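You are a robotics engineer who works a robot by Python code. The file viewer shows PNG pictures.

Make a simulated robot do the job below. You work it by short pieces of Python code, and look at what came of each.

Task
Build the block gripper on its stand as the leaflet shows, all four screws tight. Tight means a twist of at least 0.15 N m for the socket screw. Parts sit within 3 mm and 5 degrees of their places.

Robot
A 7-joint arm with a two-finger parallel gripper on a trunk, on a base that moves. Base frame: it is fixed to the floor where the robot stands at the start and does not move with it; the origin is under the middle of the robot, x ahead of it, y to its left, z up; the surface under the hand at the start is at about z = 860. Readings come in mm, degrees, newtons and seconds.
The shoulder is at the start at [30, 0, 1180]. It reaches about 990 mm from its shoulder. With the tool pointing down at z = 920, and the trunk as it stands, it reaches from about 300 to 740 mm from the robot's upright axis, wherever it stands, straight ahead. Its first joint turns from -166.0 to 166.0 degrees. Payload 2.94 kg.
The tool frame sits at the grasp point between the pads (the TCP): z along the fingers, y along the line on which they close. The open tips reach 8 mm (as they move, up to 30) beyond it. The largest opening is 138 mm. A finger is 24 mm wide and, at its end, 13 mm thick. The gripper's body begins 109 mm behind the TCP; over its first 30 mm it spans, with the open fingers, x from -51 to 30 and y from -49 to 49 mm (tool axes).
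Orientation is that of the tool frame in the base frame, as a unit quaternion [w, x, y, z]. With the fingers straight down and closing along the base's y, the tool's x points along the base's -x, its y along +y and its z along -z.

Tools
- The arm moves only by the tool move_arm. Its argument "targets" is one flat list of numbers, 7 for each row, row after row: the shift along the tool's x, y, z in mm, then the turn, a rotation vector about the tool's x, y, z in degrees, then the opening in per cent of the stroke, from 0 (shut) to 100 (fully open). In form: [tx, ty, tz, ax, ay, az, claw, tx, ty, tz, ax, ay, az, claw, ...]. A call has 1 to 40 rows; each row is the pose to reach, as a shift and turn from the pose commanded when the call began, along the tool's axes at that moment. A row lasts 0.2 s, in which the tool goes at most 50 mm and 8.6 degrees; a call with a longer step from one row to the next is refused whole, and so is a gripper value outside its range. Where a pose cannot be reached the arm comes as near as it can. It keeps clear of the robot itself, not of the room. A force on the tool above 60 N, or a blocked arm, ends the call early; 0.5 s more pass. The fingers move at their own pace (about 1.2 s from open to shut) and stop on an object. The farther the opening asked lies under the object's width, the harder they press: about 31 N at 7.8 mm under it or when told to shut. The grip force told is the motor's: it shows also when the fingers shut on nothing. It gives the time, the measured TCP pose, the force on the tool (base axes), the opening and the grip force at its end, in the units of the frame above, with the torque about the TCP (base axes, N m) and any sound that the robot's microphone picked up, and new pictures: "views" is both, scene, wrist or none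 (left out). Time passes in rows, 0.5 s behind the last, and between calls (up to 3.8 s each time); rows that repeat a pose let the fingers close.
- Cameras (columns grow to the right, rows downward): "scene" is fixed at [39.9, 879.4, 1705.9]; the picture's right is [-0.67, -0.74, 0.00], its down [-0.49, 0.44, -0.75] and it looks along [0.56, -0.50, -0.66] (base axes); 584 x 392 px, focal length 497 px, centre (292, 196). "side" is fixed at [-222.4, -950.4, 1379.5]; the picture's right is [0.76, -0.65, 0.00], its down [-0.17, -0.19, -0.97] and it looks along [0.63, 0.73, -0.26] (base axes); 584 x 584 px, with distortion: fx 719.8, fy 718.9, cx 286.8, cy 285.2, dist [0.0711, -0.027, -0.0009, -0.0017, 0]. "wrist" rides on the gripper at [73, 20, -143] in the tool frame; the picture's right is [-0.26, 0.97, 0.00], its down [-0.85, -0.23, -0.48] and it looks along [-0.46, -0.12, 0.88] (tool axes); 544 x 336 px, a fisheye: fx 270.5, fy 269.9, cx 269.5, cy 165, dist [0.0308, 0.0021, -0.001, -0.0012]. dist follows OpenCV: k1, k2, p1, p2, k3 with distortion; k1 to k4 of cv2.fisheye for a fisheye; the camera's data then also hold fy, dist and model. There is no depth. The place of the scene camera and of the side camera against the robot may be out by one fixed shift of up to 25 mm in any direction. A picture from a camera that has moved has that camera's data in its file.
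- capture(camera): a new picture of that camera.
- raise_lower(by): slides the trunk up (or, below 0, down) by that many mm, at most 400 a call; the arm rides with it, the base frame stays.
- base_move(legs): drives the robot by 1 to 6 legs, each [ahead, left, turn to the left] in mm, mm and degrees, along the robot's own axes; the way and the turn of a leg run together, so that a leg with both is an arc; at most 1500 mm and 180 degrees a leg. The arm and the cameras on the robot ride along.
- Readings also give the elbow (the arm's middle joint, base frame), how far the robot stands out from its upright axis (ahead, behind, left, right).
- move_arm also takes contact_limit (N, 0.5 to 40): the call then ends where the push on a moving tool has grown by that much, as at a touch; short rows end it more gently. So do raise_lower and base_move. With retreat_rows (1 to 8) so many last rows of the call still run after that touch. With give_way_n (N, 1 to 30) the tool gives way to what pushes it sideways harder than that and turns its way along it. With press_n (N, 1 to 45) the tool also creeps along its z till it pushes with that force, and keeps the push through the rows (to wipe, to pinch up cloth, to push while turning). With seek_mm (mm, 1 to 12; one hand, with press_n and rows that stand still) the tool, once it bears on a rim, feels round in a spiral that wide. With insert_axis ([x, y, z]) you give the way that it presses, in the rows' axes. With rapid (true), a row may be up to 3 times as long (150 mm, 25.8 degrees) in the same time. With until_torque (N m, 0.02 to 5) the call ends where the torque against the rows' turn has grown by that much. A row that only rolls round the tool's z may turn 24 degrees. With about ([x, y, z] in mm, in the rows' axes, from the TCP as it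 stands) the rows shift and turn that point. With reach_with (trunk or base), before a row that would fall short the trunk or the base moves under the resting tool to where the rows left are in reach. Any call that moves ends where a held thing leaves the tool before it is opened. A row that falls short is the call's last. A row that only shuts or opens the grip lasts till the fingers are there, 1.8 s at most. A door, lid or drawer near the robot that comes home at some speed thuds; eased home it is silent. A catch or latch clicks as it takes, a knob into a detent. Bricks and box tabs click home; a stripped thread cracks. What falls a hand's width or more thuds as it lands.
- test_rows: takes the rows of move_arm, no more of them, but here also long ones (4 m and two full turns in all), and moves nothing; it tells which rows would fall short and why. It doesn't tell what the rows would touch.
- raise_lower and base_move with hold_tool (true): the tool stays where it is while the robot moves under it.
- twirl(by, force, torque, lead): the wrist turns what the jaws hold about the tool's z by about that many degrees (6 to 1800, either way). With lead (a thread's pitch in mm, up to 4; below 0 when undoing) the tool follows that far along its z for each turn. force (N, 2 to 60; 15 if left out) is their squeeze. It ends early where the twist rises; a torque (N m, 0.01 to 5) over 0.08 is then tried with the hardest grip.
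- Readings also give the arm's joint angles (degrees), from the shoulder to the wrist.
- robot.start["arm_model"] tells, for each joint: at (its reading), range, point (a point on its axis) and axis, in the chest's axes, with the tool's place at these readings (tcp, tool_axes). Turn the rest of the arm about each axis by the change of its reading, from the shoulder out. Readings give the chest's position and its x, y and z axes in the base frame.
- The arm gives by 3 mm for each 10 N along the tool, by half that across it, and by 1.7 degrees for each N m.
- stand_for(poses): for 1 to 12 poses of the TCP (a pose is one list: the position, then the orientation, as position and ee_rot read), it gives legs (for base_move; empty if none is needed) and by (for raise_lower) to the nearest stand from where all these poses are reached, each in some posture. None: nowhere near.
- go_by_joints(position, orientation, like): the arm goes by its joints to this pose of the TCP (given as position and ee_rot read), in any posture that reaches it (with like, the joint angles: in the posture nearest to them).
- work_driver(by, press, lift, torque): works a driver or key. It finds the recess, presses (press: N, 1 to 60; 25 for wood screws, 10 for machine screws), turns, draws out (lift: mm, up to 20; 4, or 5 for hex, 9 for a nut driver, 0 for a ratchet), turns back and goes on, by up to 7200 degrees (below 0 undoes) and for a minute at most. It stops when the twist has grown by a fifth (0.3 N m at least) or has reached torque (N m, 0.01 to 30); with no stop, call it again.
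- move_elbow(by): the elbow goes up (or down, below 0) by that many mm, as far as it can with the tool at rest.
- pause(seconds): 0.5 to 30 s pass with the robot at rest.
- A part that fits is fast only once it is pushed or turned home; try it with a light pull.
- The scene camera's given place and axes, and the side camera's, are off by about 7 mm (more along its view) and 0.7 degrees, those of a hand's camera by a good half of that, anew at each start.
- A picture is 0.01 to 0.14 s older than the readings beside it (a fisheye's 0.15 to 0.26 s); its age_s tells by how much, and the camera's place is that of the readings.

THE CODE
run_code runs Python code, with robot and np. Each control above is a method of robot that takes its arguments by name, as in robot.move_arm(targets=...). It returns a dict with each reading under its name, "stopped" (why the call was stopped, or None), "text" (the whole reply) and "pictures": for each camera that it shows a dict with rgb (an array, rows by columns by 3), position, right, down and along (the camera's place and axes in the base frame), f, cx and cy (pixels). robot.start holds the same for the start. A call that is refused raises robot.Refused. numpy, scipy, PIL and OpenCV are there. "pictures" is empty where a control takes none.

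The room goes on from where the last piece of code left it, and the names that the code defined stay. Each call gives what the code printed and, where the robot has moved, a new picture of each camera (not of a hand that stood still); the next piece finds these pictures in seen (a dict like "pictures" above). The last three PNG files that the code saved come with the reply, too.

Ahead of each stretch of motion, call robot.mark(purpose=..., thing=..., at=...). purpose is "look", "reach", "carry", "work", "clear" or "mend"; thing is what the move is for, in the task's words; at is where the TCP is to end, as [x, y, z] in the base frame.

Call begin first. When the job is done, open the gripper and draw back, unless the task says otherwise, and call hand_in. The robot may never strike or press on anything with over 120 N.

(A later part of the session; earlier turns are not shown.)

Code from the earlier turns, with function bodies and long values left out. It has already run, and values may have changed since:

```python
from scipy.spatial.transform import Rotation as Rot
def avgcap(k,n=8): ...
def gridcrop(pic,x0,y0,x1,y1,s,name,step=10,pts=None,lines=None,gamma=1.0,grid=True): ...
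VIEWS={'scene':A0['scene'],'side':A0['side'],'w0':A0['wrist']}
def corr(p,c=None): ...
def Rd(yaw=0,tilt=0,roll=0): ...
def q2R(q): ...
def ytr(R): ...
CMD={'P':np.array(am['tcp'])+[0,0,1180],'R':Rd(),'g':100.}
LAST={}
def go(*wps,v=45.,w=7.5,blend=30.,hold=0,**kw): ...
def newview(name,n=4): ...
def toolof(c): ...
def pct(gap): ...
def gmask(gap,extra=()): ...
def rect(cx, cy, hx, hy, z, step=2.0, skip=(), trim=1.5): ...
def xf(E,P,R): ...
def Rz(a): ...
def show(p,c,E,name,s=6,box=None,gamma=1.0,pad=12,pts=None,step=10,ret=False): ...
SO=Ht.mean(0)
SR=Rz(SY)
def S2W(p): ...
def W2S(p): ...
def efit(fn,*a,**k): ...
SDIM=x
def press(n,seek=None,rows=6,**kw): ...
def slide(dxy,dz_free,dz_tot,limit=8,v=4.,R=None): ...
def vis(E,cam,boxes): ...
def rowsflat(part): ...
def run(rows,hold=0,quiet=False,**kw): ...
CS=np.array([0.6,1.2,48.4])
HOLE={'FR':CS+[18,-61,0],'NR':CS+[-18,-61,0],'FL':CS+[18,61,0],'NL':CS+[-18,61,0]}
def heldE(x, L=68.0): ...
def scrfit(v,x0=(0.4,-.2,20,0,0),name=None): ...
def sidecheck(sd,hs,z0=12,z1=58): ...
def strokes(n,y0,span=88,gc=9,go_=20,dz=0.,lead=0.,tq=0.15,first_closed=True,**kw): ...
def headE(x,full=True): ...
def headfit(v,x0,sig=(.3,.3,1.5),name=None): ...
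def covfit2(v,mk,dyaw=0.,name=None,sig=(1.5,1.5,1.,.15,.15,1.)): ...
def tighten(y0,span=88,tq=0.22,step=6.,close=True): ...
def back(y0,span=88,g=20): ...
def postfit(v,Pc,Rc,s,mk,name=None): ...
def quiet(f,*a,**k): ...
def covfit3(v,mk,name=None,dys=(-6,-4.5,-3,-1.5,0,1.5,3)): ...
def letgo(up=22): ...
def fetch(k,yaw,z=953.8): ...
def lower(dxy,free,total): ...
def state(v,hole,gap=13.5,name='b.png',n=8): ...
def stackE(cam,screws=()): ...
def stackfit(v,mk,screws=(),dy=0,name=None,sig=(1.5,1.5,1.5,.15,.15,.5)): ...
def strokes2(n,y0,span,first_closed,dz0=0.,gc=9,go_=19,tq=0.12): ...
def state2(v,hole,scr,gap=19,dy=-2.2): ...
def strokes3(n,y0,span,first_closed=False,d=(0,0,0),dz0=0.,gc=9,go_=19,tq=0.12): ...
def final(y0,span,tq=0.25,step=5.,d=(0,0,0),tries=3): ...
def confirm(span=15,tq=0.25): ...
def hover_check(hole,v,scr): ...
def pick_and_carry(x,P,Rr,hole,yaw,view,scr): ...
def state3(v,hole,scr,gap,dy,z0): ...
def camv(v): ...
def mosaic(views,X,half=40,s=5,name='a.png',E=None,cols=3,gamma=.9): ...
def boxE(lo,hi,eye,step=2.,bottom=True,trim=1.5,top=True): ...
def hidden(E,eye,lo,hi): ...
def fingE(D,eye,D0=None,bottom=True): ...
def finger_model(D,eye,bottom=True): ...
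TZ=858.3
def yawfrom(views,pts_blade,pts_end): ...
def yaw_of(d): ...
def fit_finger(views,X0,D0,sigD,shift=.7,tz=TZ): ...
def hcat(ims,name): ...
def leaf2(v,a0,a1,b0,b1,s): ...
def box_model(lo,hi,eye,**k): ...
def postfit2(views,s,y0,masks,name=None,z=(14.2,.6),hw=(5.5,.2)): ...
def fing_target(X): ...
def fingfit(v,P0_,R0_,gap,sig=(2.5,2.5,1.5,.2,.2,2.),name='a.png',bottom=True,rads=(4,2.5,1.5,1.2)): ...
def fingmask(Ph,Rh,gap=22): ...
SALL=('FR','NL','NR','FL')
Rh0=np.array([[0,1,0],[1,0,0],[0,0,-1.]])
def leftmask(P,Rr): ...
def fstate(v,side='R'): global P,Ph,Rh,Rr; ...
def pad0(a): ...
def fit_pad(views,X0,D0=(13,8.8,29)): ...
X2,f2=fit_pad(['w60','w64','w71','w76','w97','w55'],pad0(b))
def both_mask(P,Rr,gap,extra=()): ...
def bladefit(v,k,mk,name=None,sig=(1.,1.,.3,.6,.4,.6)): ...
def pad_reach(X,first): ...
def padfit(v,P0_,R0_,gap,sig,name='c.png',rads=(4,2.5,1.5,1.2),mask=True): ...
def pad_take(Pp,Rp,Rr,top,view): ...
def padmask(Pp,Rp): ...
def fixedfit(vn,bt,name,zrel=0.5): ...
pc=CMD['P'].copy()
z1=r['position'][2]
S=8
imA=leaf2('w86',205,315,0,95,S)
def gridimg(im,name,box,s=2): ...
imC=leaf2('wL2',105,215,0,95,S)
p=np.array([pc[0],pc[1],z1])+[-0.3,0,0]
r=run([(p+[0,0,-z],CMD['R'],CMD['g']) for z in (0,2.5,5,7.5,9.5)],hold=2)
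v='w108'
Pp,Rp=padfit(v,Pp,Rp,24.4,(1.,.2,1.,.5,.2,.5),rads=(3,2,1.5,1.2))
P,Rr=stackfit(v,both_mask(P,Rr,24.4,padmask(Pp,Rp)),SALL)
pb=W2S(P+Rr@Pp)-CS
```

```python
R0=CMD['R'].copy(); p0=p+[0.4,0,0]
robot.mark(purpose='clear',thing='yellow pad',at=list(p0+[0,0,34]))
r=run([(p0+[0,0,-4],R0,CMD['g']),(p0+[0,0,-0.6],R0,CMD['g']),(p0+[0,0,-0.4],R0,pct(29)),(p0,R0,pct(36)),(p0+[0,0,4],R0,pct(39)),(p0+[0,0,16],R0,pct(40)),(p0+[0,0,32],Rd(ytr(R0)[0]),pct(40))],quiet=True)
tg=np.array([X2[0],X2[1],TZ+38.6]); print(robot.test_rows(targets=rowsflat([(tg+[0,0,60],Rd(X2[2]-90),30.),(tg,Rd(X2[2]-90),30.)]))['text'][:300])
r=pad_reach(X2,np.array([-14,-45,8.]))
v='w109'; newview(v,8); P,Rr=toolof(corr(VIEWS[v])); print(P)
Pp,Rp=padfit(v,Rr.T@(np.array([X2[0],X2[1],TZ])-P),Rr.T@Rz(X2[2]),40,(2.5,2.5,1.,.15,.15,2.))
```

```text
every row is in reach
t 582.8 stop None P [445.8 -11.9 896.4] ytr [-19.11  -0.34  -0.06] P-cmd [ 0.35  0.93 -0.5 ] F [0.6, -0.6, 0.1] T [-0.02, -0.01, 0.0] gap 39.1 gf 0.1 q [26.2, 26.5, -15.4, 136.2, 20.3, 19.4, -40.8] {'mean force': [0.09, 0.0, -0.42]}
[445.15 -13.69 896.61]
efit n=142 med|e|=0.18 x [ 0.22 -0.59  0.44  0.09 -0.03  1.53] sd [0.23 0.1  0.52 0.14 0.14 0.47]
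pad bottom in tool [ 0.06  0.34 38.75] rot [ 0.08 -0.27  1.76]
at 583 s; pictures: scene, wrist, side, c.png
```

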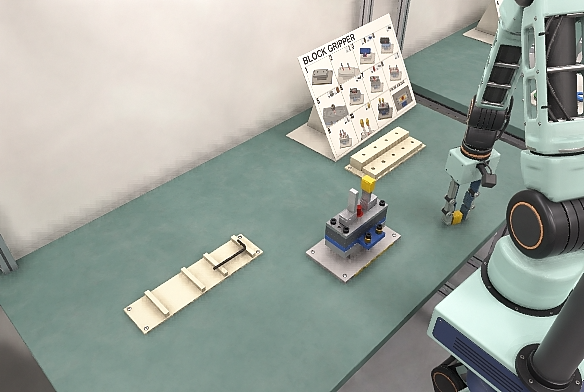

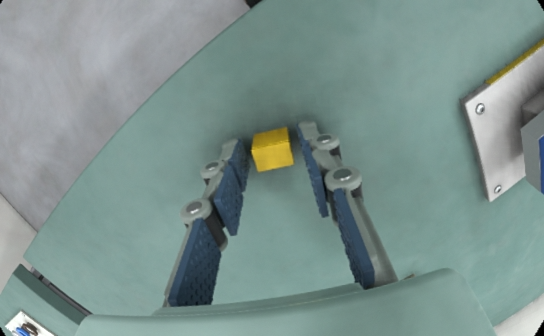

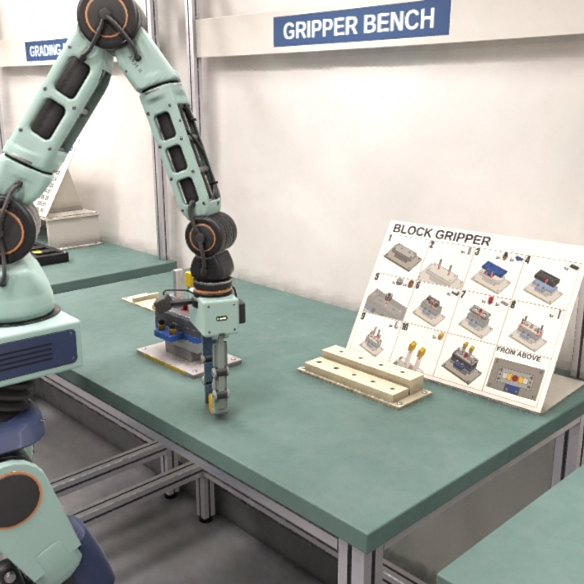

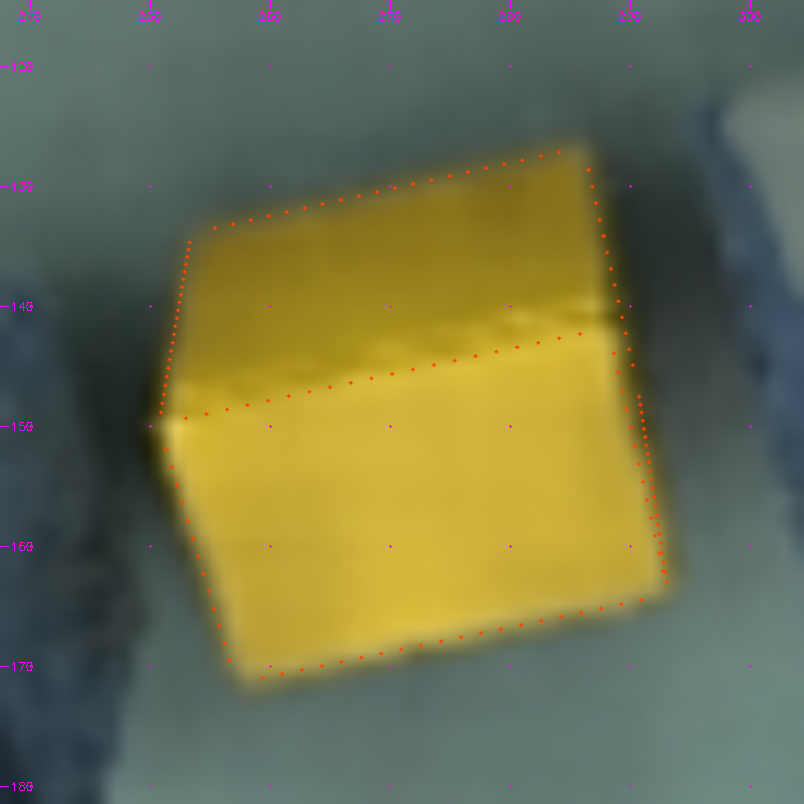

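```python
aim=np.array([0.8,22.8,79.1])
pad_take(Pp,Rp,Rr,aim+[-0.6,-0.3,0],'w110'); v='w110'
Pp,Rp=padfit(v,np.array([-.3,-.35,38.3]),Rh0,24.4,(1.,.2,.5,.5,.2,.5),rads=(3,2,1.5,1.2))
FP={'L':(CS+[-0.2,23.2,1.1],0.),'R':(CS+[0.8,-23.4,1.0],180.)}
P,Rr=toolof(corr(VIEWS[v])); P,Rr=stackfit(v,both_mask(P,Rr,24.4,padmask(Pp,Rp)),SALL,name='a.png')
tL4=bladefit(v,'L',gmask(24.4,padmask(Pp,Rp)),'b.png',sig=(.6,1.,.2,.3,.2,.3))
pb=W2S(P+Rr@Pp)-CS; print('pad bottom rel cover',pb,'rel aim',pb-aim,'yaw',np.degrees(Rot.from_matrix(SR.T@Rr@Rp).as_rotvec()))
```

```text
t 584.7 stop None P [448.  -13.5 895.6] ytr [-20.73  -0.2   -0.15] P-cmd [ 2.41 -1.21 -0.95] F [-0.3, -0.5, 0.4] T [-0.01, 0.03, 0.0] gap 24.9 gf 26.5 q [25.7, 26.6, -15.8, 136.0, 20.8, 19.6, -39.5] {'mean force': [0.21, 0.16, 0.22]}
t 588.0 stop None P [ 550.5  256.1 1087.9] ytr [-87.41  -0.24   0.25] P-cmd [-0.84 -0.26 -0.65] F [-0.3, -1.3, 0.1] T [0.02, -0.03, -0.02] gap 24.9 gf 25.9 q [-17.7, 3.0, -8.5, 123.2, 0.5, 53.6, 95.6] {'mean force': [0.42, 0.08, -0.14]}
efit n=46 med|e|=0.08 x [ 1.89  0.    0.27 -0.02 -0.06  0.05] sd [0.21 0.2  0.45 0.49 0.18 0.44]
pad bottom in tool [ 1.59 -0.35 38.57] rot [-0.02 -0.06  0.05]
efit n=228 med|e|=0.16 x [ 1.18 -0.03  0.82 -0.31 -0.19 -0.15] sd [0.24 0.3  0.54 0.09 0.08 0.09]
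w110 tool in stand [  1.09  24.72 173.76] above cover 125.3644699125484 ytr [-87.36   0.24   0.48]
efit n=85 med|e|=0.27 x [-0.32 -0.34  0.02 -0.25 -0.05  0.1 ] sd [0.21 0.16 0.2  0.24 0.19 0.27]
L blade top rel cover [-0.88 22.95 79.21] base [-0.54 22.88  1.08] rot [-0.05 -0.25 -0.1 ]
pad bottom rel cover [ 0.46 24.94 86.79] rel aim [-0.34  2.14  7.69] yaw [-0.3  -0.5  -0.05]
at 588 s; pictures: scene, wrist, side, c.png, a.png, b.png
```

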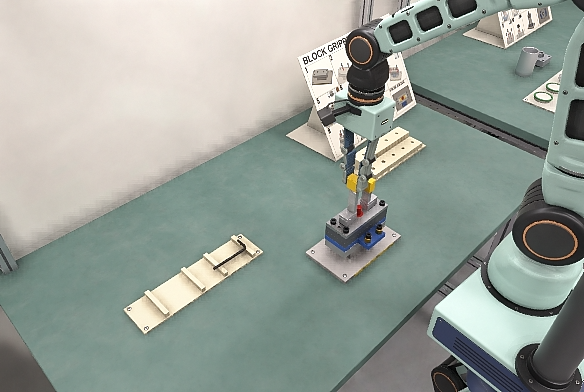

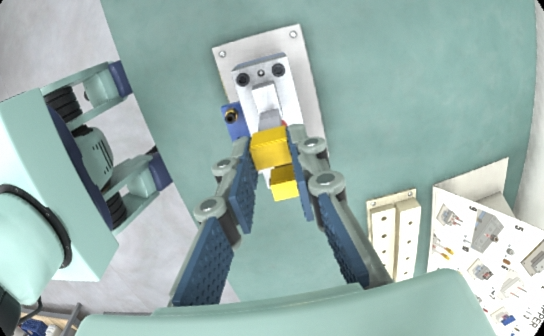

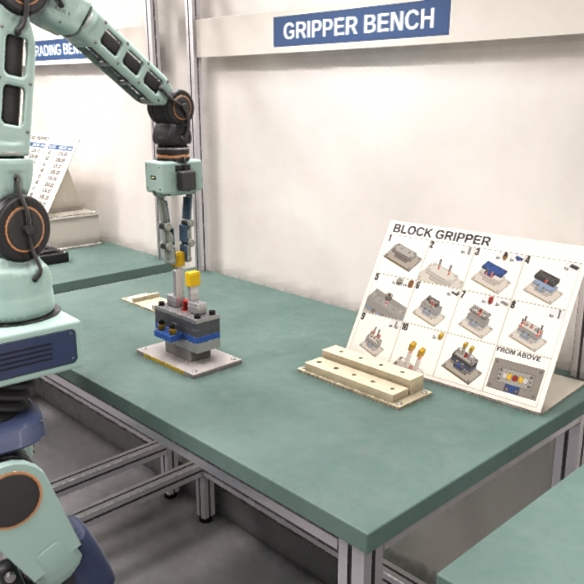

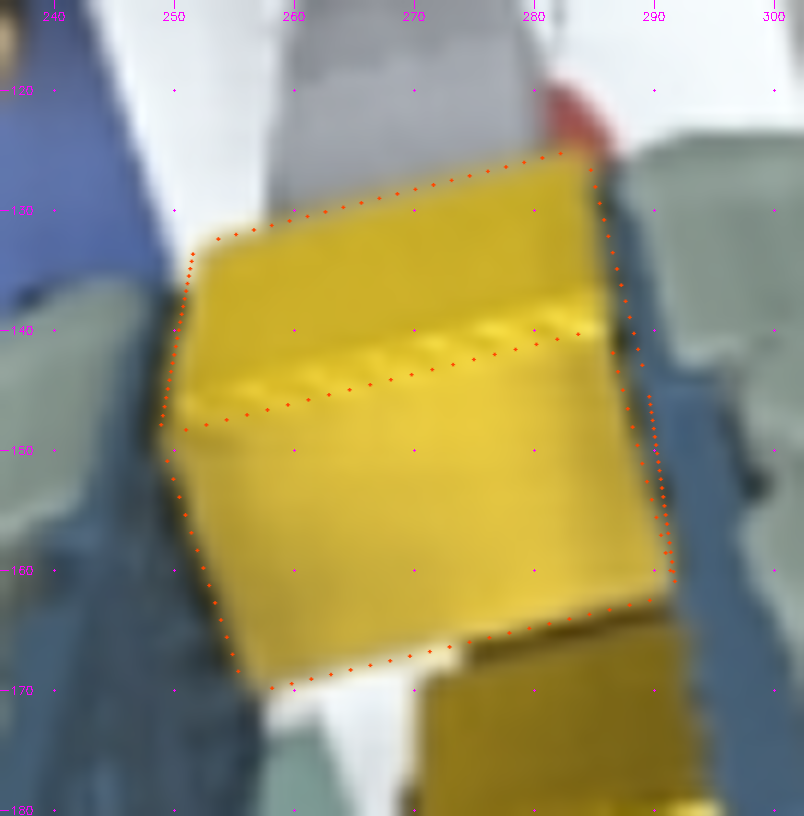

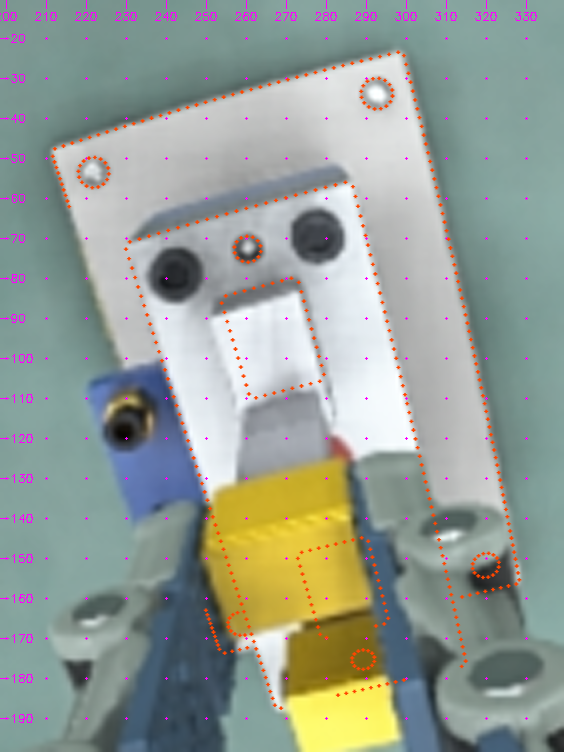

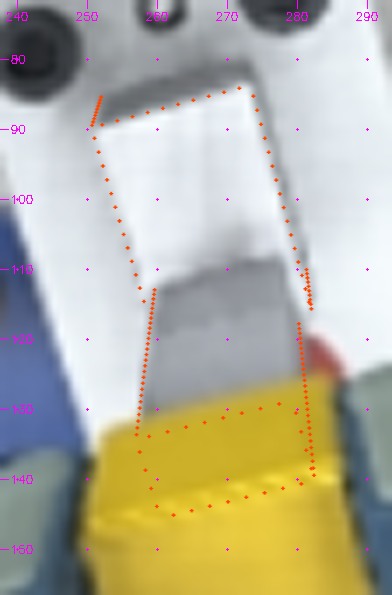

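```python
d=SR@np.array([-0.1,-2.0,0]); z0=LAST['r']['position'][2]
r=slide(d[:2],5.5,34,limit=8,v=3)
def pstate(v):
    global Pp,Rp,P,Rr
    newview(v,8)
    Pp,Rp=padfit(v,Pp,Rp,24.4,(1.,.2,.5,.5,.2,.5),rads=(3,2,1.5,1.2))
    P,Rr=toolof(corr(VIEWS[v])); P,Rr=stackfit(v,both_mask(P,Rr,24.4,padmask(Pp,Rp)),SALL,name='a.png')
    pb=W2S(P+Rr@Pp)-CS; print('pad bottom rel cover',pb); return pb
pb=pstate('w111')
if z0-r['position'][2]<12:
    robot.mark(purpose='work',thing='yellow pad',at=list(CMD['P']-[0,0,24]))
    r=press(12,seek=2.5,rows=4); pb=pstate('w112')
sd=avgcap('side',12); gridcrop(sd,155,245,215,325,10,'b.png',step=5)
```

```text
t 589.7 stop stopped in row 6: the force on the tool changed by as much as was asked; the commanded pose now lies on the row's line, as far along as the tool got P [ 550.9  254.8 1080.2] ytr [-87.41  -0.24   0.25] P-cmd [-0.43  0.44  0.  ] F [-1.1, -0.2, 1.3] T [0.02, 0.06, 0.01] gap 24.9 gf 26.9 q [-17.5, 3.6, -8.7, 123.9, 0.7, 52.3, 95.0] {}
efit n=44 med|e|=0.08 x [ 0.   -0.   -0.04  0.01 -0.02 -0.04] sd [0.21 0.2  0.45 0.49 0.19 0.44]
pad bottom in tool [ 1.59 -0.35 38.53] rot [-0.01 -0.08  0.01]
efit n=226 med|e|=0.14 x [ 0.28  0.97  0.64 -0.29 -0.09  0.03] sd [0.22 0.28 0.51 0.09 0.07 0.09]
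w111 tool in stand [  1.04  22.73 166.44] above cover 118.03793561992003 ytr [-87.29   0.26   0.41]
pad bottom rel cover [ 0.36 22.94 79.5 ]
t 593.7 stop stopped in row 4: it sank and bears again, or is held from two sides; the commanded pose is now the measured one P [ 552.3  256.9 1056.9] ytr [-87.25  -0.01  -0.49] P-cmd [0. 0. 0.] F [-0.3, 0.3, -0.1] T [0.02, -0.01, -0.03] gap 24.9 gf 26.7 q [-17.3, 6.6, -8.5, 125.0, 1.4, 49.0, 94.5] {'mean force': [-1.41, -0.12, 5.13], 'the tool went since the first touch': [0.6, 1.3, -23.7]}
efit n=46 med|e|=0.09 x [-0.02 -0.   -0.   -0.02 -0.02  0.05] sd [0.21 0.2  0.45 0.49 0.18 0.44]
pad bottom in tool [ 1.57 -0.35 38.53] rot [-0.03 -0.11  0.06]
efit n=222 med|e|=0.14 x [ 0.13 -1.29 -0.25 -0.27 -0.14 -0.06] sd [0.19 0.23 0.47 0.08 0.07 0.08]
w112 tool in stand [  1.41  23.82 142.41] above cover 94.0073076185349 ytr [-87.32   0.26  -0.23]
pad bottom rel cover [ 0.3  24.02 55.48]
at 594 s; pictures: scene, wrist, side, c.png, a.png, b.png
```

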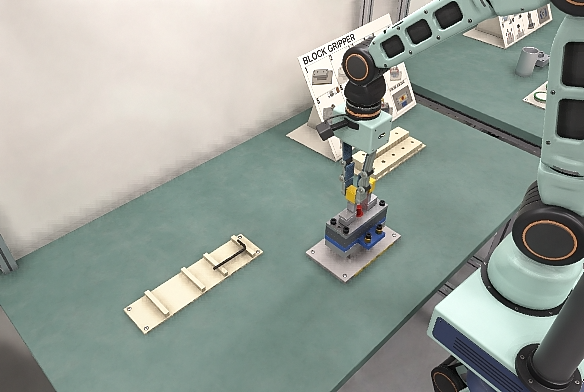

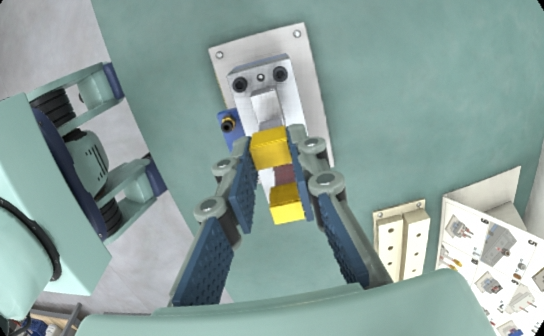

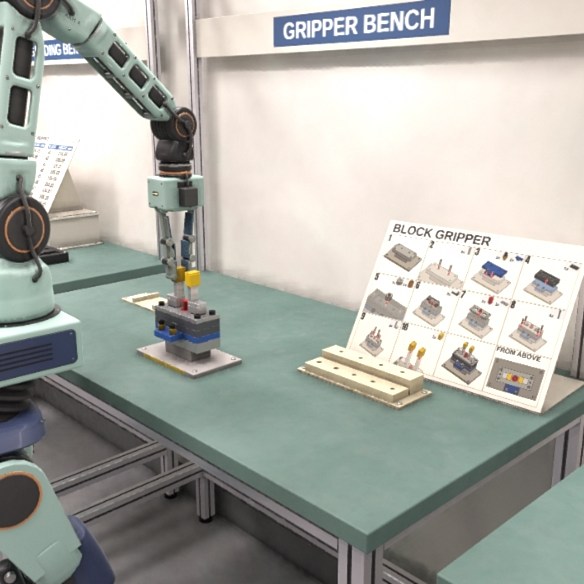

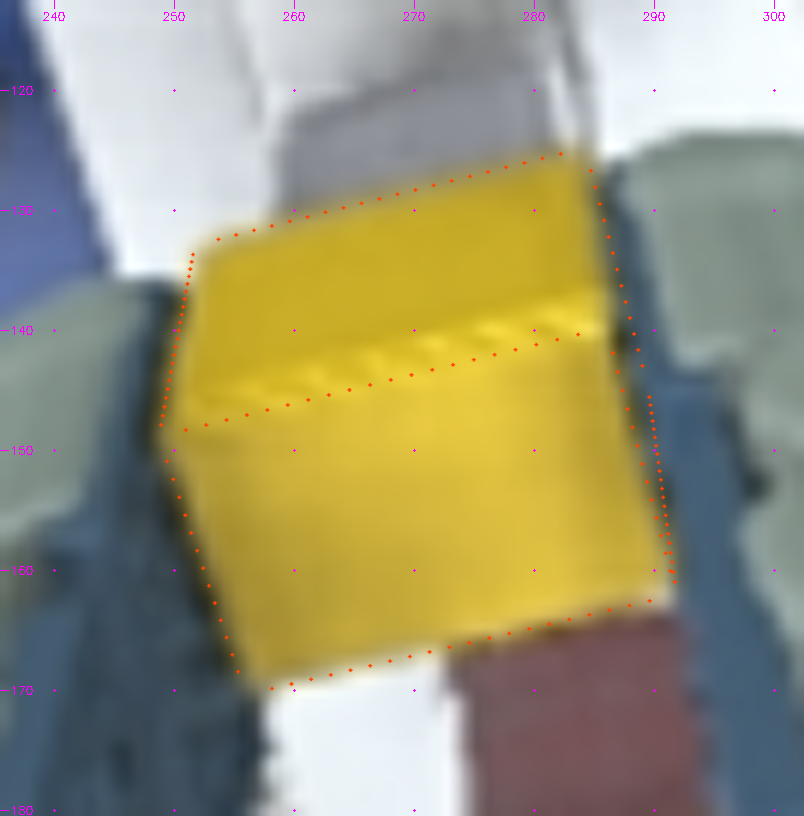

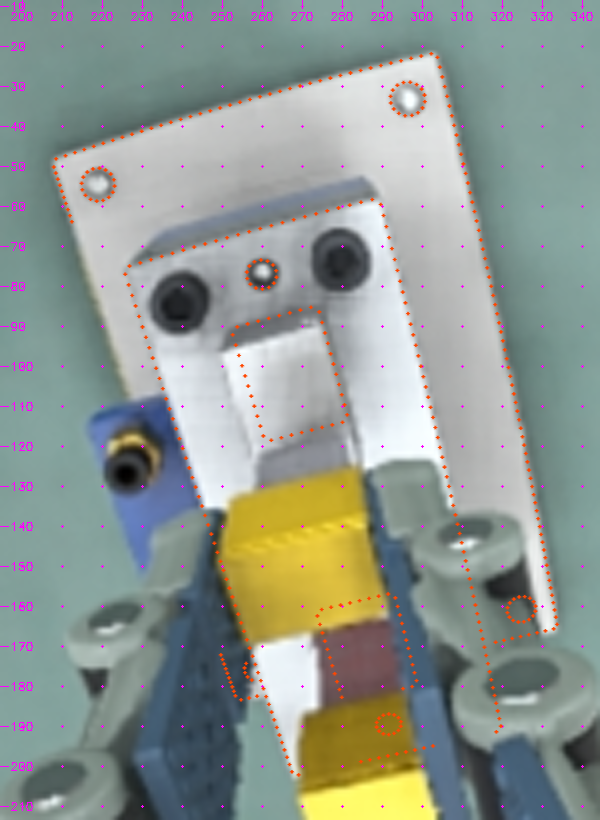

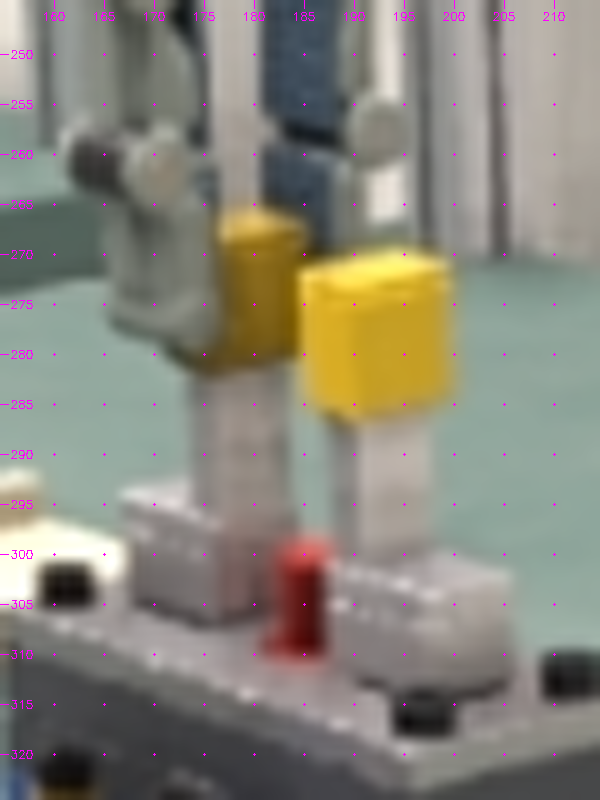

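```python
CMD['R']=q2R(LAST['r']['ee_rot']); pc=CMD['P'].copy()
r=run([(pc+[0,0,-z],CMD['R'],CMD['g']) for z in (2,4,6,7,7,4,1,0)],hold=1); print(r.get('mean force'),r.get('heard'))
r=run([(pc+[0,0,z],CMD['R'],CMD['g']) for z in (0.4,0.8,1.2,1.6,2.0,2.4,2.8)],contact_limit=1.6); print(r.get('mean force'),r.get('heard'))
```

```text
t 595.6 stop None P [ 552.2  256.6 1056.8] ytr [-87.25  -0.09  -0.57] P-cmd [-0.1 -0.3 -0.1] F [0.8, 0.1, 0.9] T [0.02, -0.01, -0.01] gap 24.9 gf 26.6 q [-17.2, 6.5, -8.5, 125.1, 1.4, 49.0, 94.4] {}
None None
t 597.2 stop None P [ 552.3  255.7 1058.1] ytr [-87.25  -0.09  -0.57] P-cmd [ 0.  -1.2 -1.6] F [-0.7, 0.3, -0.1] T [-0.03, -0.01, 0.0] gap 24.9 gf 26.4 q [-17.2, 6.3, -8.5, 124.9, 1.4, 49.3, 94.5] {}
None None
at 597 s; pictures: scene, wrist, side
```

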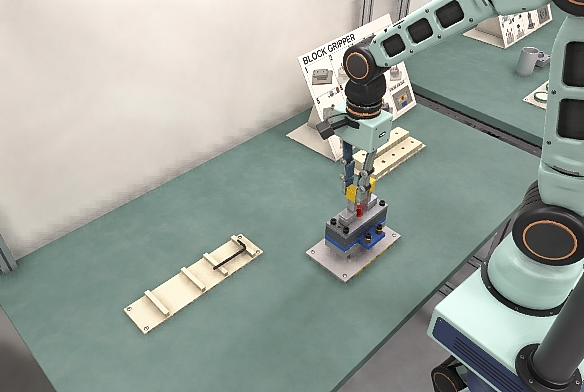

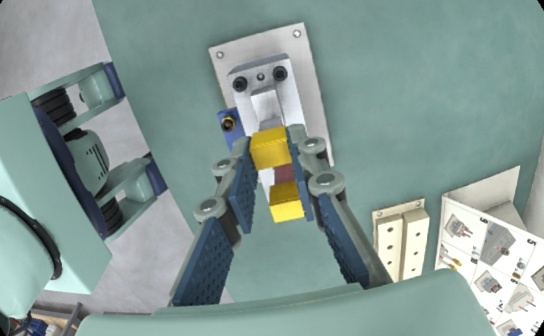

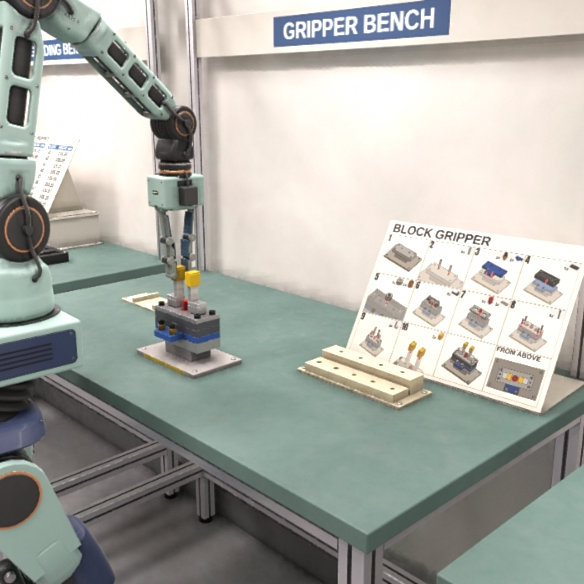

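```python
p=pc+[0,-0.3,0]
r=run([(p+[0,0,-z],CMD['R'],CMD['g']) for z in (-1,1,3,4)],hold=1); print(r.get('heard'))
pb=pstate('w113')
R0=CMD['R'].copy()
robot.mark(purpose='clear',thing='yellow pad',at=list(p+[-10,-15,75]))
r=run([(p+[0,0,-1.5],R0,CMD['g']),(p+[0,0,-.4],R0,CMD['g']),(p+[0,0,-0.3],R0,pct(29)),(p,R0,pct(36)),(p+[0,0,4],R0,pct(42)),(p+[0,0,16],R0,pct(52)),(p+[0,0,34],Rd(ytr(R0)[0]),pct(66)),(p+[0,-8,56],Rd(ytr(R0)[0]),pct(80)),(p+[0,-25,72],Rd(ytr(R0)[0]),pct(90)),(p+[0,-36,78],Rd(ytr(R0)[0]),pct(90))],hold=3)
v='w114'; newview(v,12)
P,Rr=toolof(corr(VIEWS[v]))
pm=[(S2W(CS+[x0,y0,55.5])+np.array([[x,y,z] for x in(-13,13) for y in(-9,9) for z in(0,28.5)])@SR.T-P)@Rr for x0,y0 in((0,23.5),(1,-23.5))]
P,Rr=stackfit(v,both_mask(P,Rr,90,pm),SALL,name='a.png')
tL5=bladefit(v,'L',gmask(90,pm),sig=(1,1,.3,.6,.4,.6))
for k,(x0,y0) in(('L',(0,23.5)),('R',(1,-23.5))):
    Pq,Rq=padfit(v,Rr.T@(S2W(CS+[x0,y0,55.5])-P),Rr.T@SR,90,(1.5,1.5,.5,.5,.5,1.5),name=None,rads=(3,2,1.5,1.2))
    print(k,'pad rel cover',W2S(P+Rr@Pq)-CS,'rot',np.degrees(Rot.from_matrix(SR.T@Rr@Rq).as_rotvec()))
sd=avgcap('side',16); gridcrop(sd,130,245,250,385,7,'b.png',grid=False)
sc=avgcap('scene',16); gridcrop(sc,295,160,415,290,7,'c.png',grid=False)
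```

```text
t 598.3 stop None P [ 552.2  256.  1056. ] ytr [-87.41  -0.17  -0.48] P-cmd [-0.1 -0.6  3.1] F [-1.4, -0.6, 10.6] T [0.0, 0.01, 0.01] gap 24.9 gf 26.8 q [-17.1, 6.6, -8.5, 125.1, 1.5, 48.7, 94.3] {}
None
efit n=46 med|e|=0.09 x [-0.01 -0.   -0.01 -0.01 -0.01  0.02] sd [0.21 0.2  0.45 0.49 0.19 0.44]
pad bottom in tool [ 1.56 -0.35 38.52] rot [-0.04 -0.12  0.08]
efit n=221 med|e|=0.15 x [ 0.9   0.44  0.47 -0.31 -0.16  0.04] sd [0.19 0.23 0.44 0.08 0.07 0.08]
w113 tool in stand [  1.65  23.39 141.69] above cover 93.29325535762538 ytr [-87.28   0.13  -0.13]
pad bottom rel cover [ 0.61 23.66 54.77]
t 601.6 stop None P [ 552.7  220.3 1133.2] ytr [-87.24  -0.24   0.09] P-cmd [ 0.4 -0.3 -1.7] F [-1.1, -0.3, -0.1] T [0.01, 0.01, -0.04] gap 89.4 gf 0.0 q [-14.3, -1.0, -11.0, 119.3, 0.0, 61.4, 90.0] {'mean force': [-0.02, 0.01, 0.26]}
efit n=343 med|e|=0.21 x [ 1.57  0.89  1.07 -0.25 -0.19 -0.05] sd [0.27 0.39 0.41 0.09 0.07 0.07]
w114 tool in stand [  0.25 -12.56 219.33] above cover 170.92614933120896 ytr [-87.24   0.01   0.43]
efit n=39 med|e|=0.35 x [-0.48  0.58  0.03 -0.05 -0.11 -0.14] sd [0.25 0.34 0.3  0.58 0.39 0.56]
L blade top rel cover [ 0.31 22.87 79.2 ] base [ 0.38 22.72  1.07] rot [-0.11 -0.05  0.14]
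efit n=143 med|e|=0.21 x [ 0.93  1.33 -0.37 -0.14 -0.38 -0.95] sd [0.13 0.12 0.47 0.35 0.29 0.57]
pad bottom in tool [ 38.22   0.89 115.05] rot [ 0.29 -0.37 -0.84]
L pad rel cover [ 1.33 24.43 55.88] rot [-0.38 -0.14  0.95]
efit n=141 med|e|=0.14 x [-0.5   0.11 -0.02 -0.33 -0.56 -0.33] sd [0.2  0.13 0.47 0.35 0.33 0.58]
pad bottom in tool [-10.22   0.57 115.42] rot [ 0.11 -0.55 -0.22]
R pad rel cover [  1.11 -24.    55.52] rot [-0.56 -0.33  0.33]
at 602 s; pictures: scene, wrist, side, a.png, b.png, c.png
```

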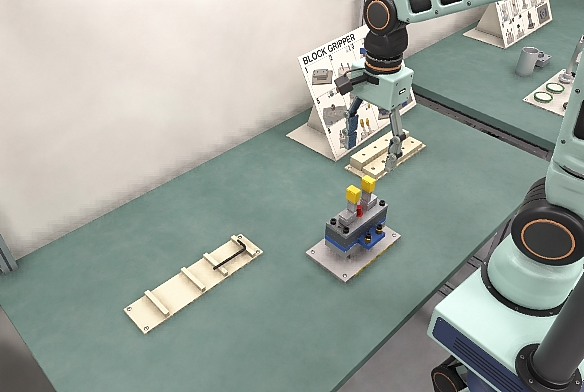

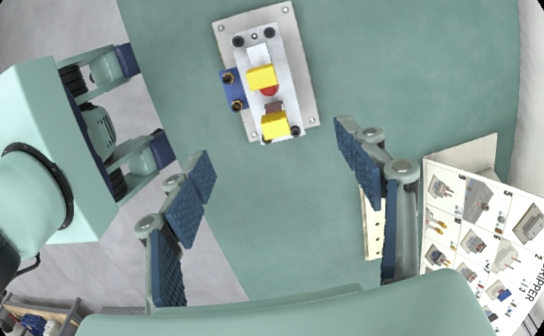

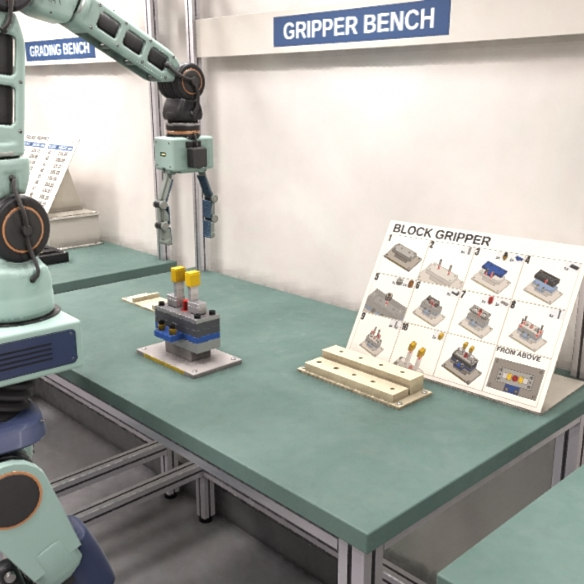

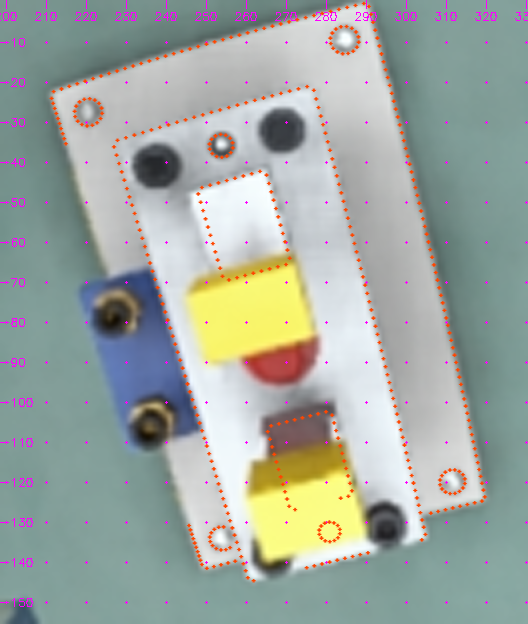

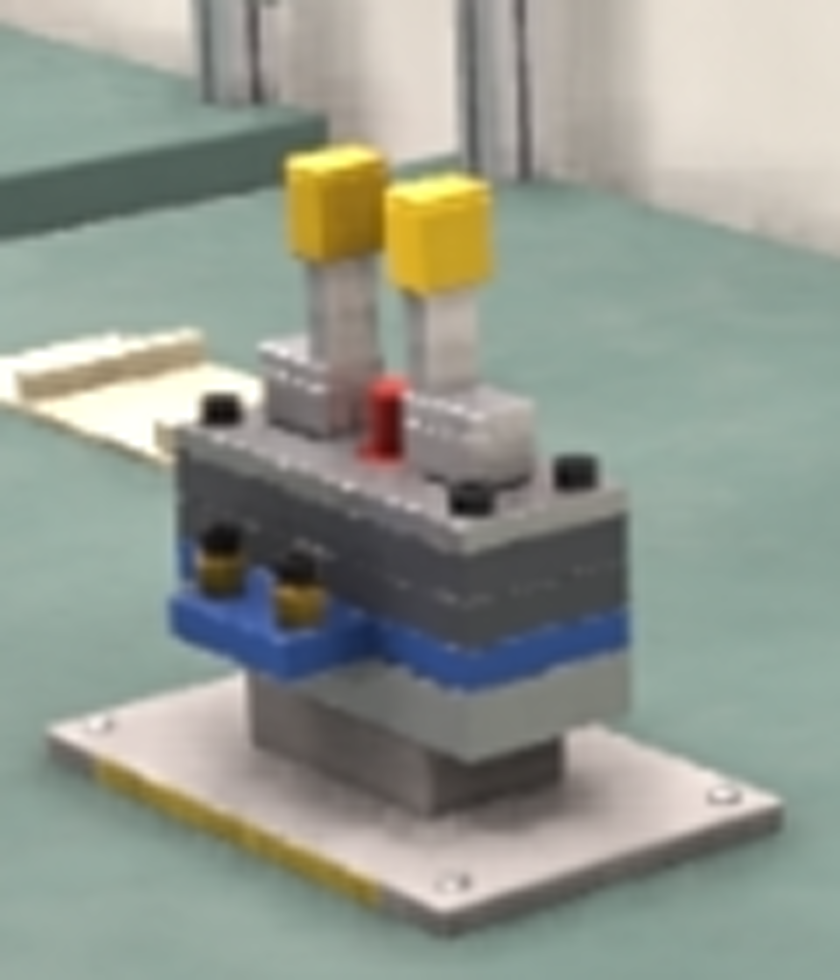

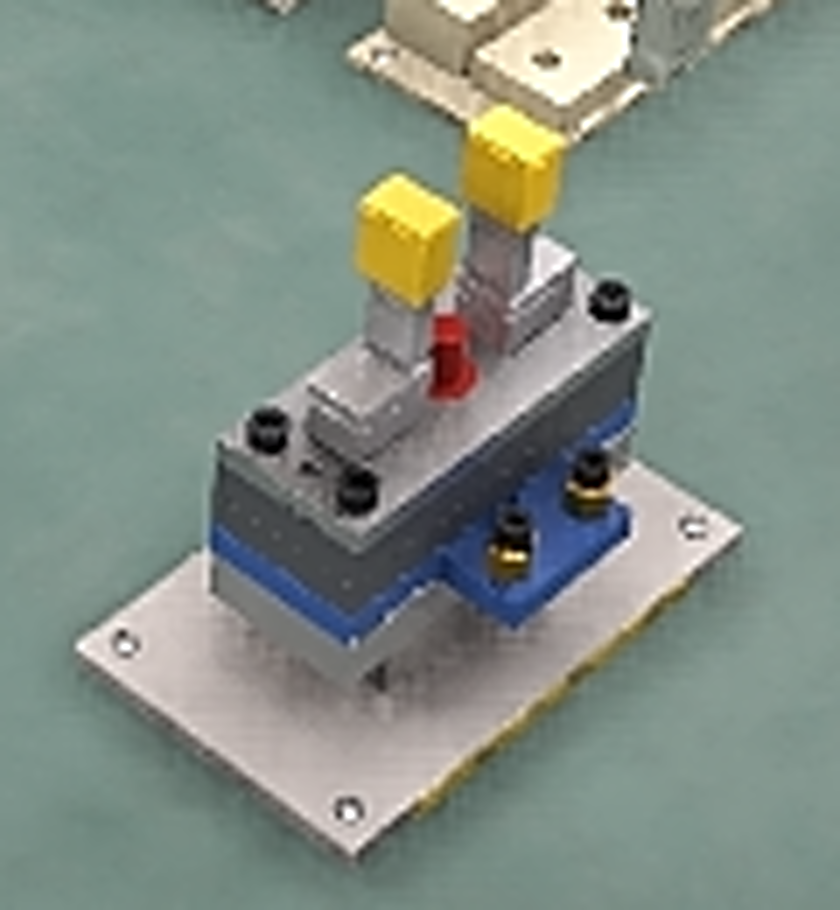

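```python
VIEWS['sd2']=avgcap('side',30); VIEWS['sc2']=avgcap('scene',30)
def silE(lo,hi,eye,**k): return box_model(lo,hi,eye,**k)
res={}
fns=[]
for vn in ('sd2','sc2'):
    c=corr(VIEWS[vn]); eye=W2S(c['position'])
    Eb=vis(np.vstack([rect(0,0,SDIM[2],SDIM[3],SDIM[4],3)]),c,[((-31,-73,-48),(31,73,60)),((-62,-31,0),(-29,31,12))])
    Es=boxE([-28.9,-70.8,-19],[28.9,70.8,0],eye,bottom=False,top=False,step=1.5)
    fc=silE([-28.9,-70.8,14],[28.9,70.8,48.4],eye,bottom=False,step=2.)
    Ec=fc([-28.9,-70.8,14],[28.9,70.8,48.4]); keep=~(hidden(Ec,eye,[-13,-53,48.5],[13,53,133])|np.any([hidden(Ec,eye,HOLE[h]+[-8,-9,.1],HOLE[h]+[8,7,9]) for h in HOLE],0))
    fp=[silE([-12.3,y-8.2,104],[12.3,y+8.2,131.5],eye,step=1.2) for y in(24.5,-22.5)]
    kp=[~hidden(fp[i]([-12.3,y-8.2,104],[12.3,y+8.2,131.5]),eye,[-13.5,-y+2-9.5,103],[13.5,-y+2+9.5,132.5]) for i,y in enumerate((24.5,-22.5))]
    fns.append((vn,c,Eb,Es,fc,keep,fp,kp))
def fn(x):
    out=[]
    for j,(vn,c,Eb,Es,fc,keep,fp,kp) in enumerate(fns):
        c2=dict(c); c2['cx']=c['cx']+x[10+2*j]; c2['cy']=c['cy']+x[11+2*j]
        o=np.array([x[0],x[1],0])
        E=[Eb,Es,fc(o+[-28.9,-70.8,14],o+[28.9,70.8,48.4])[keep]]
        for i in(0,1):
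            q=x[2+3*i:5+3*i]; E.append(fp[i](q+[-x[8],-x[9],0],q+[x[8],x[9],27.6])[kp[i]])
        out.append((VIEWS[vn],c2,xf(np.vstack(E),SO,SR),None))
    return out
x=efit(fn,[.6,1.2,1,24.5,104,1.3,-22.5,104,12.3,8.2,0,0,0,0],[1,1,1.5,1.5,1,1.5,1.5,1,.3,.3,1.5,1.5,1.5,1.5],(2.5,1.5,1.2))
print('cover',x[:2],'padL',x[2:5],'padR',x[5:8])
hcat([show(p,c,E,None,s=7,ret=True,pad=5) for p,c,E,_ in fn(x)],'a.png')
```

```text
efit n=1149 med|e|=0.14 x [  0.75   0.7    1.6   24.37 104.12   1.24 -23.67 104.5   12.08   8.07   0.08   0.12   0.04  -0.03] sd [0.18 0.3  0.23 0.26 0.18 0.21 0.26 0.18 0.12 0.14 0.1  0.05 0.07 0.06]
cover [0.75 0.7 ] padL [  1.6   24.37 104.12] padR [  1.24 -23.67 104.5 ]
at 602 s; pictures: a.png
```

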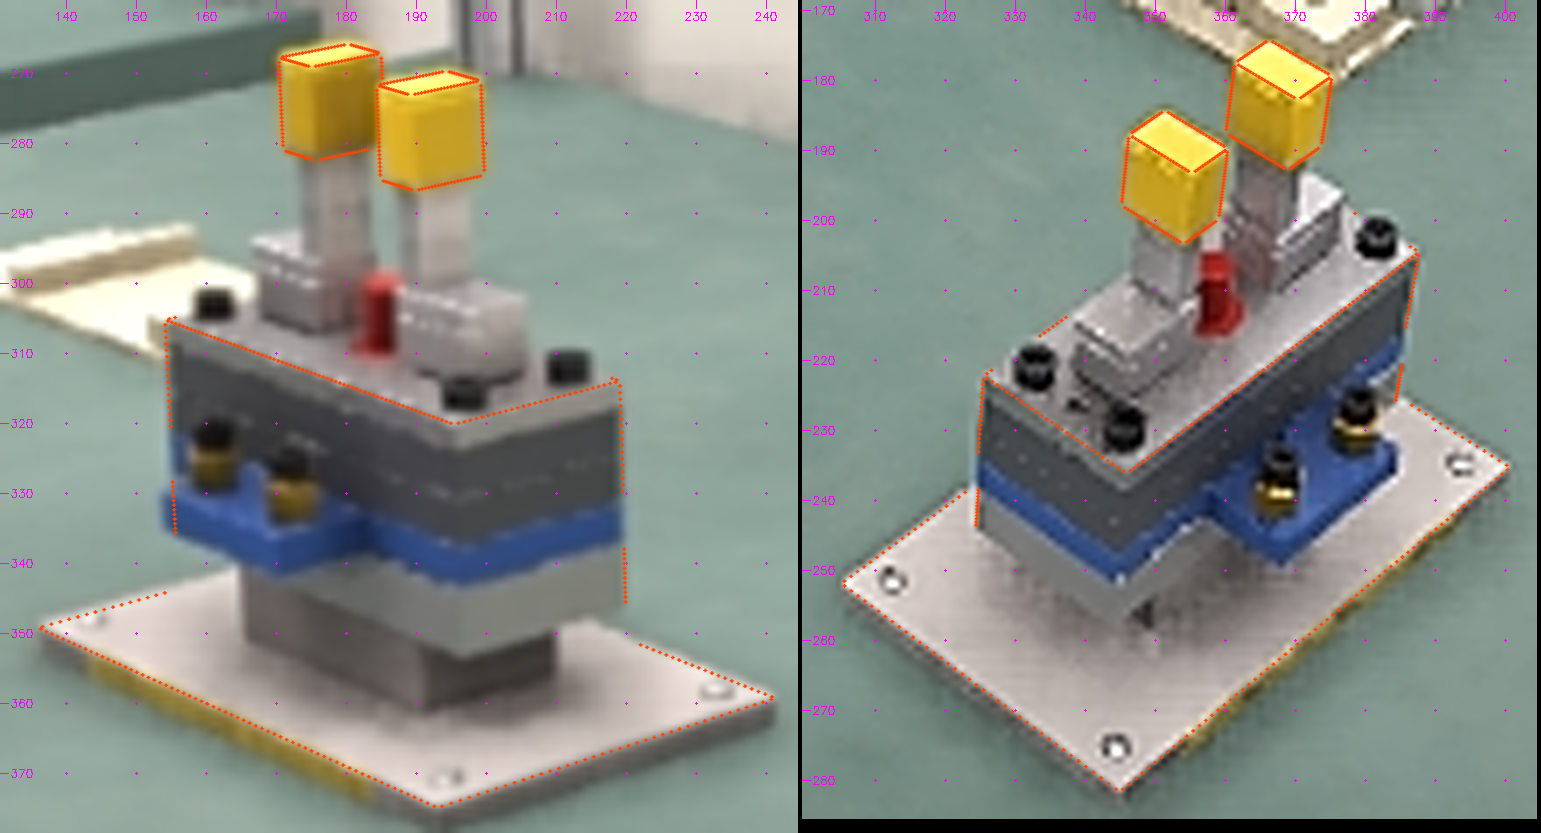

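```python
tg=CMD['P']+[-25,-70,45]
robot.mark(purpose='clear',thing='block gripper',at=list(tg))
r=go((tg,None,100.),v=30,hold=1)
```

```text
t 603.0 stop None P [ 529.   148.4 1179.1] ytr [-87.08  -0.16   0.17] P-cmd [ 1.7 -2.2 -0.8] F [1.2, -0.3, -0.1] T [-0.01, 0.03, -0.01] gap 138.2 gf 0.0 q [-15.5, -7.1, -22.4, 117.1, -2.7, 69.3, 80.8] {}
at 603 s; pictures: scene, wrist, side
```

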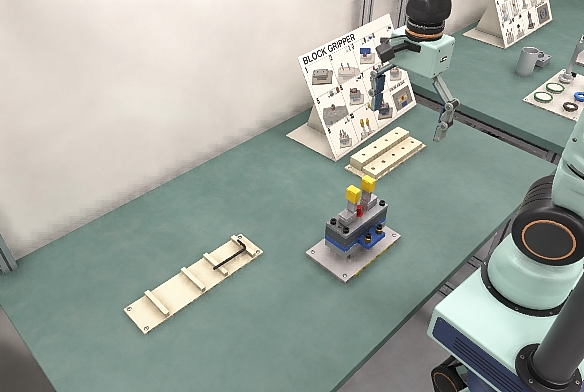

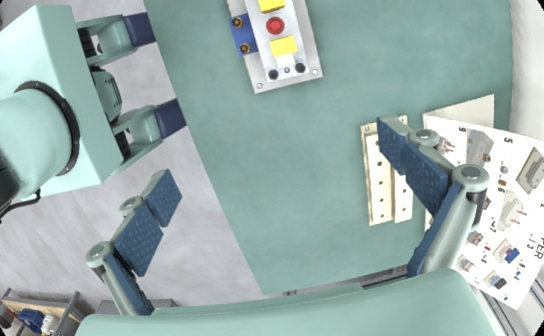

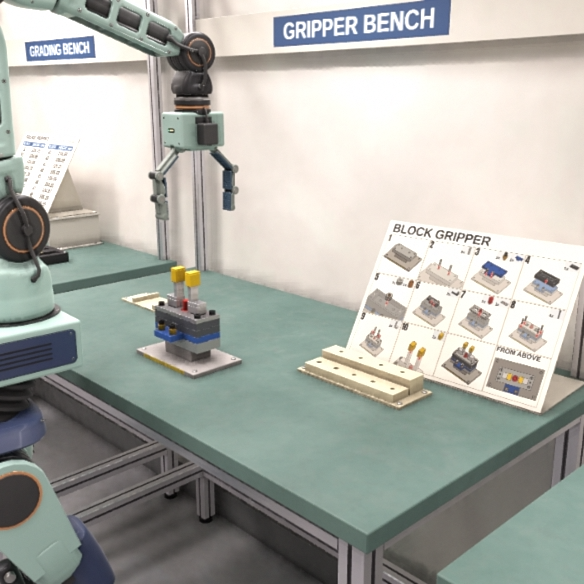

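Request:
hand_in()

```text
Handed in.
```

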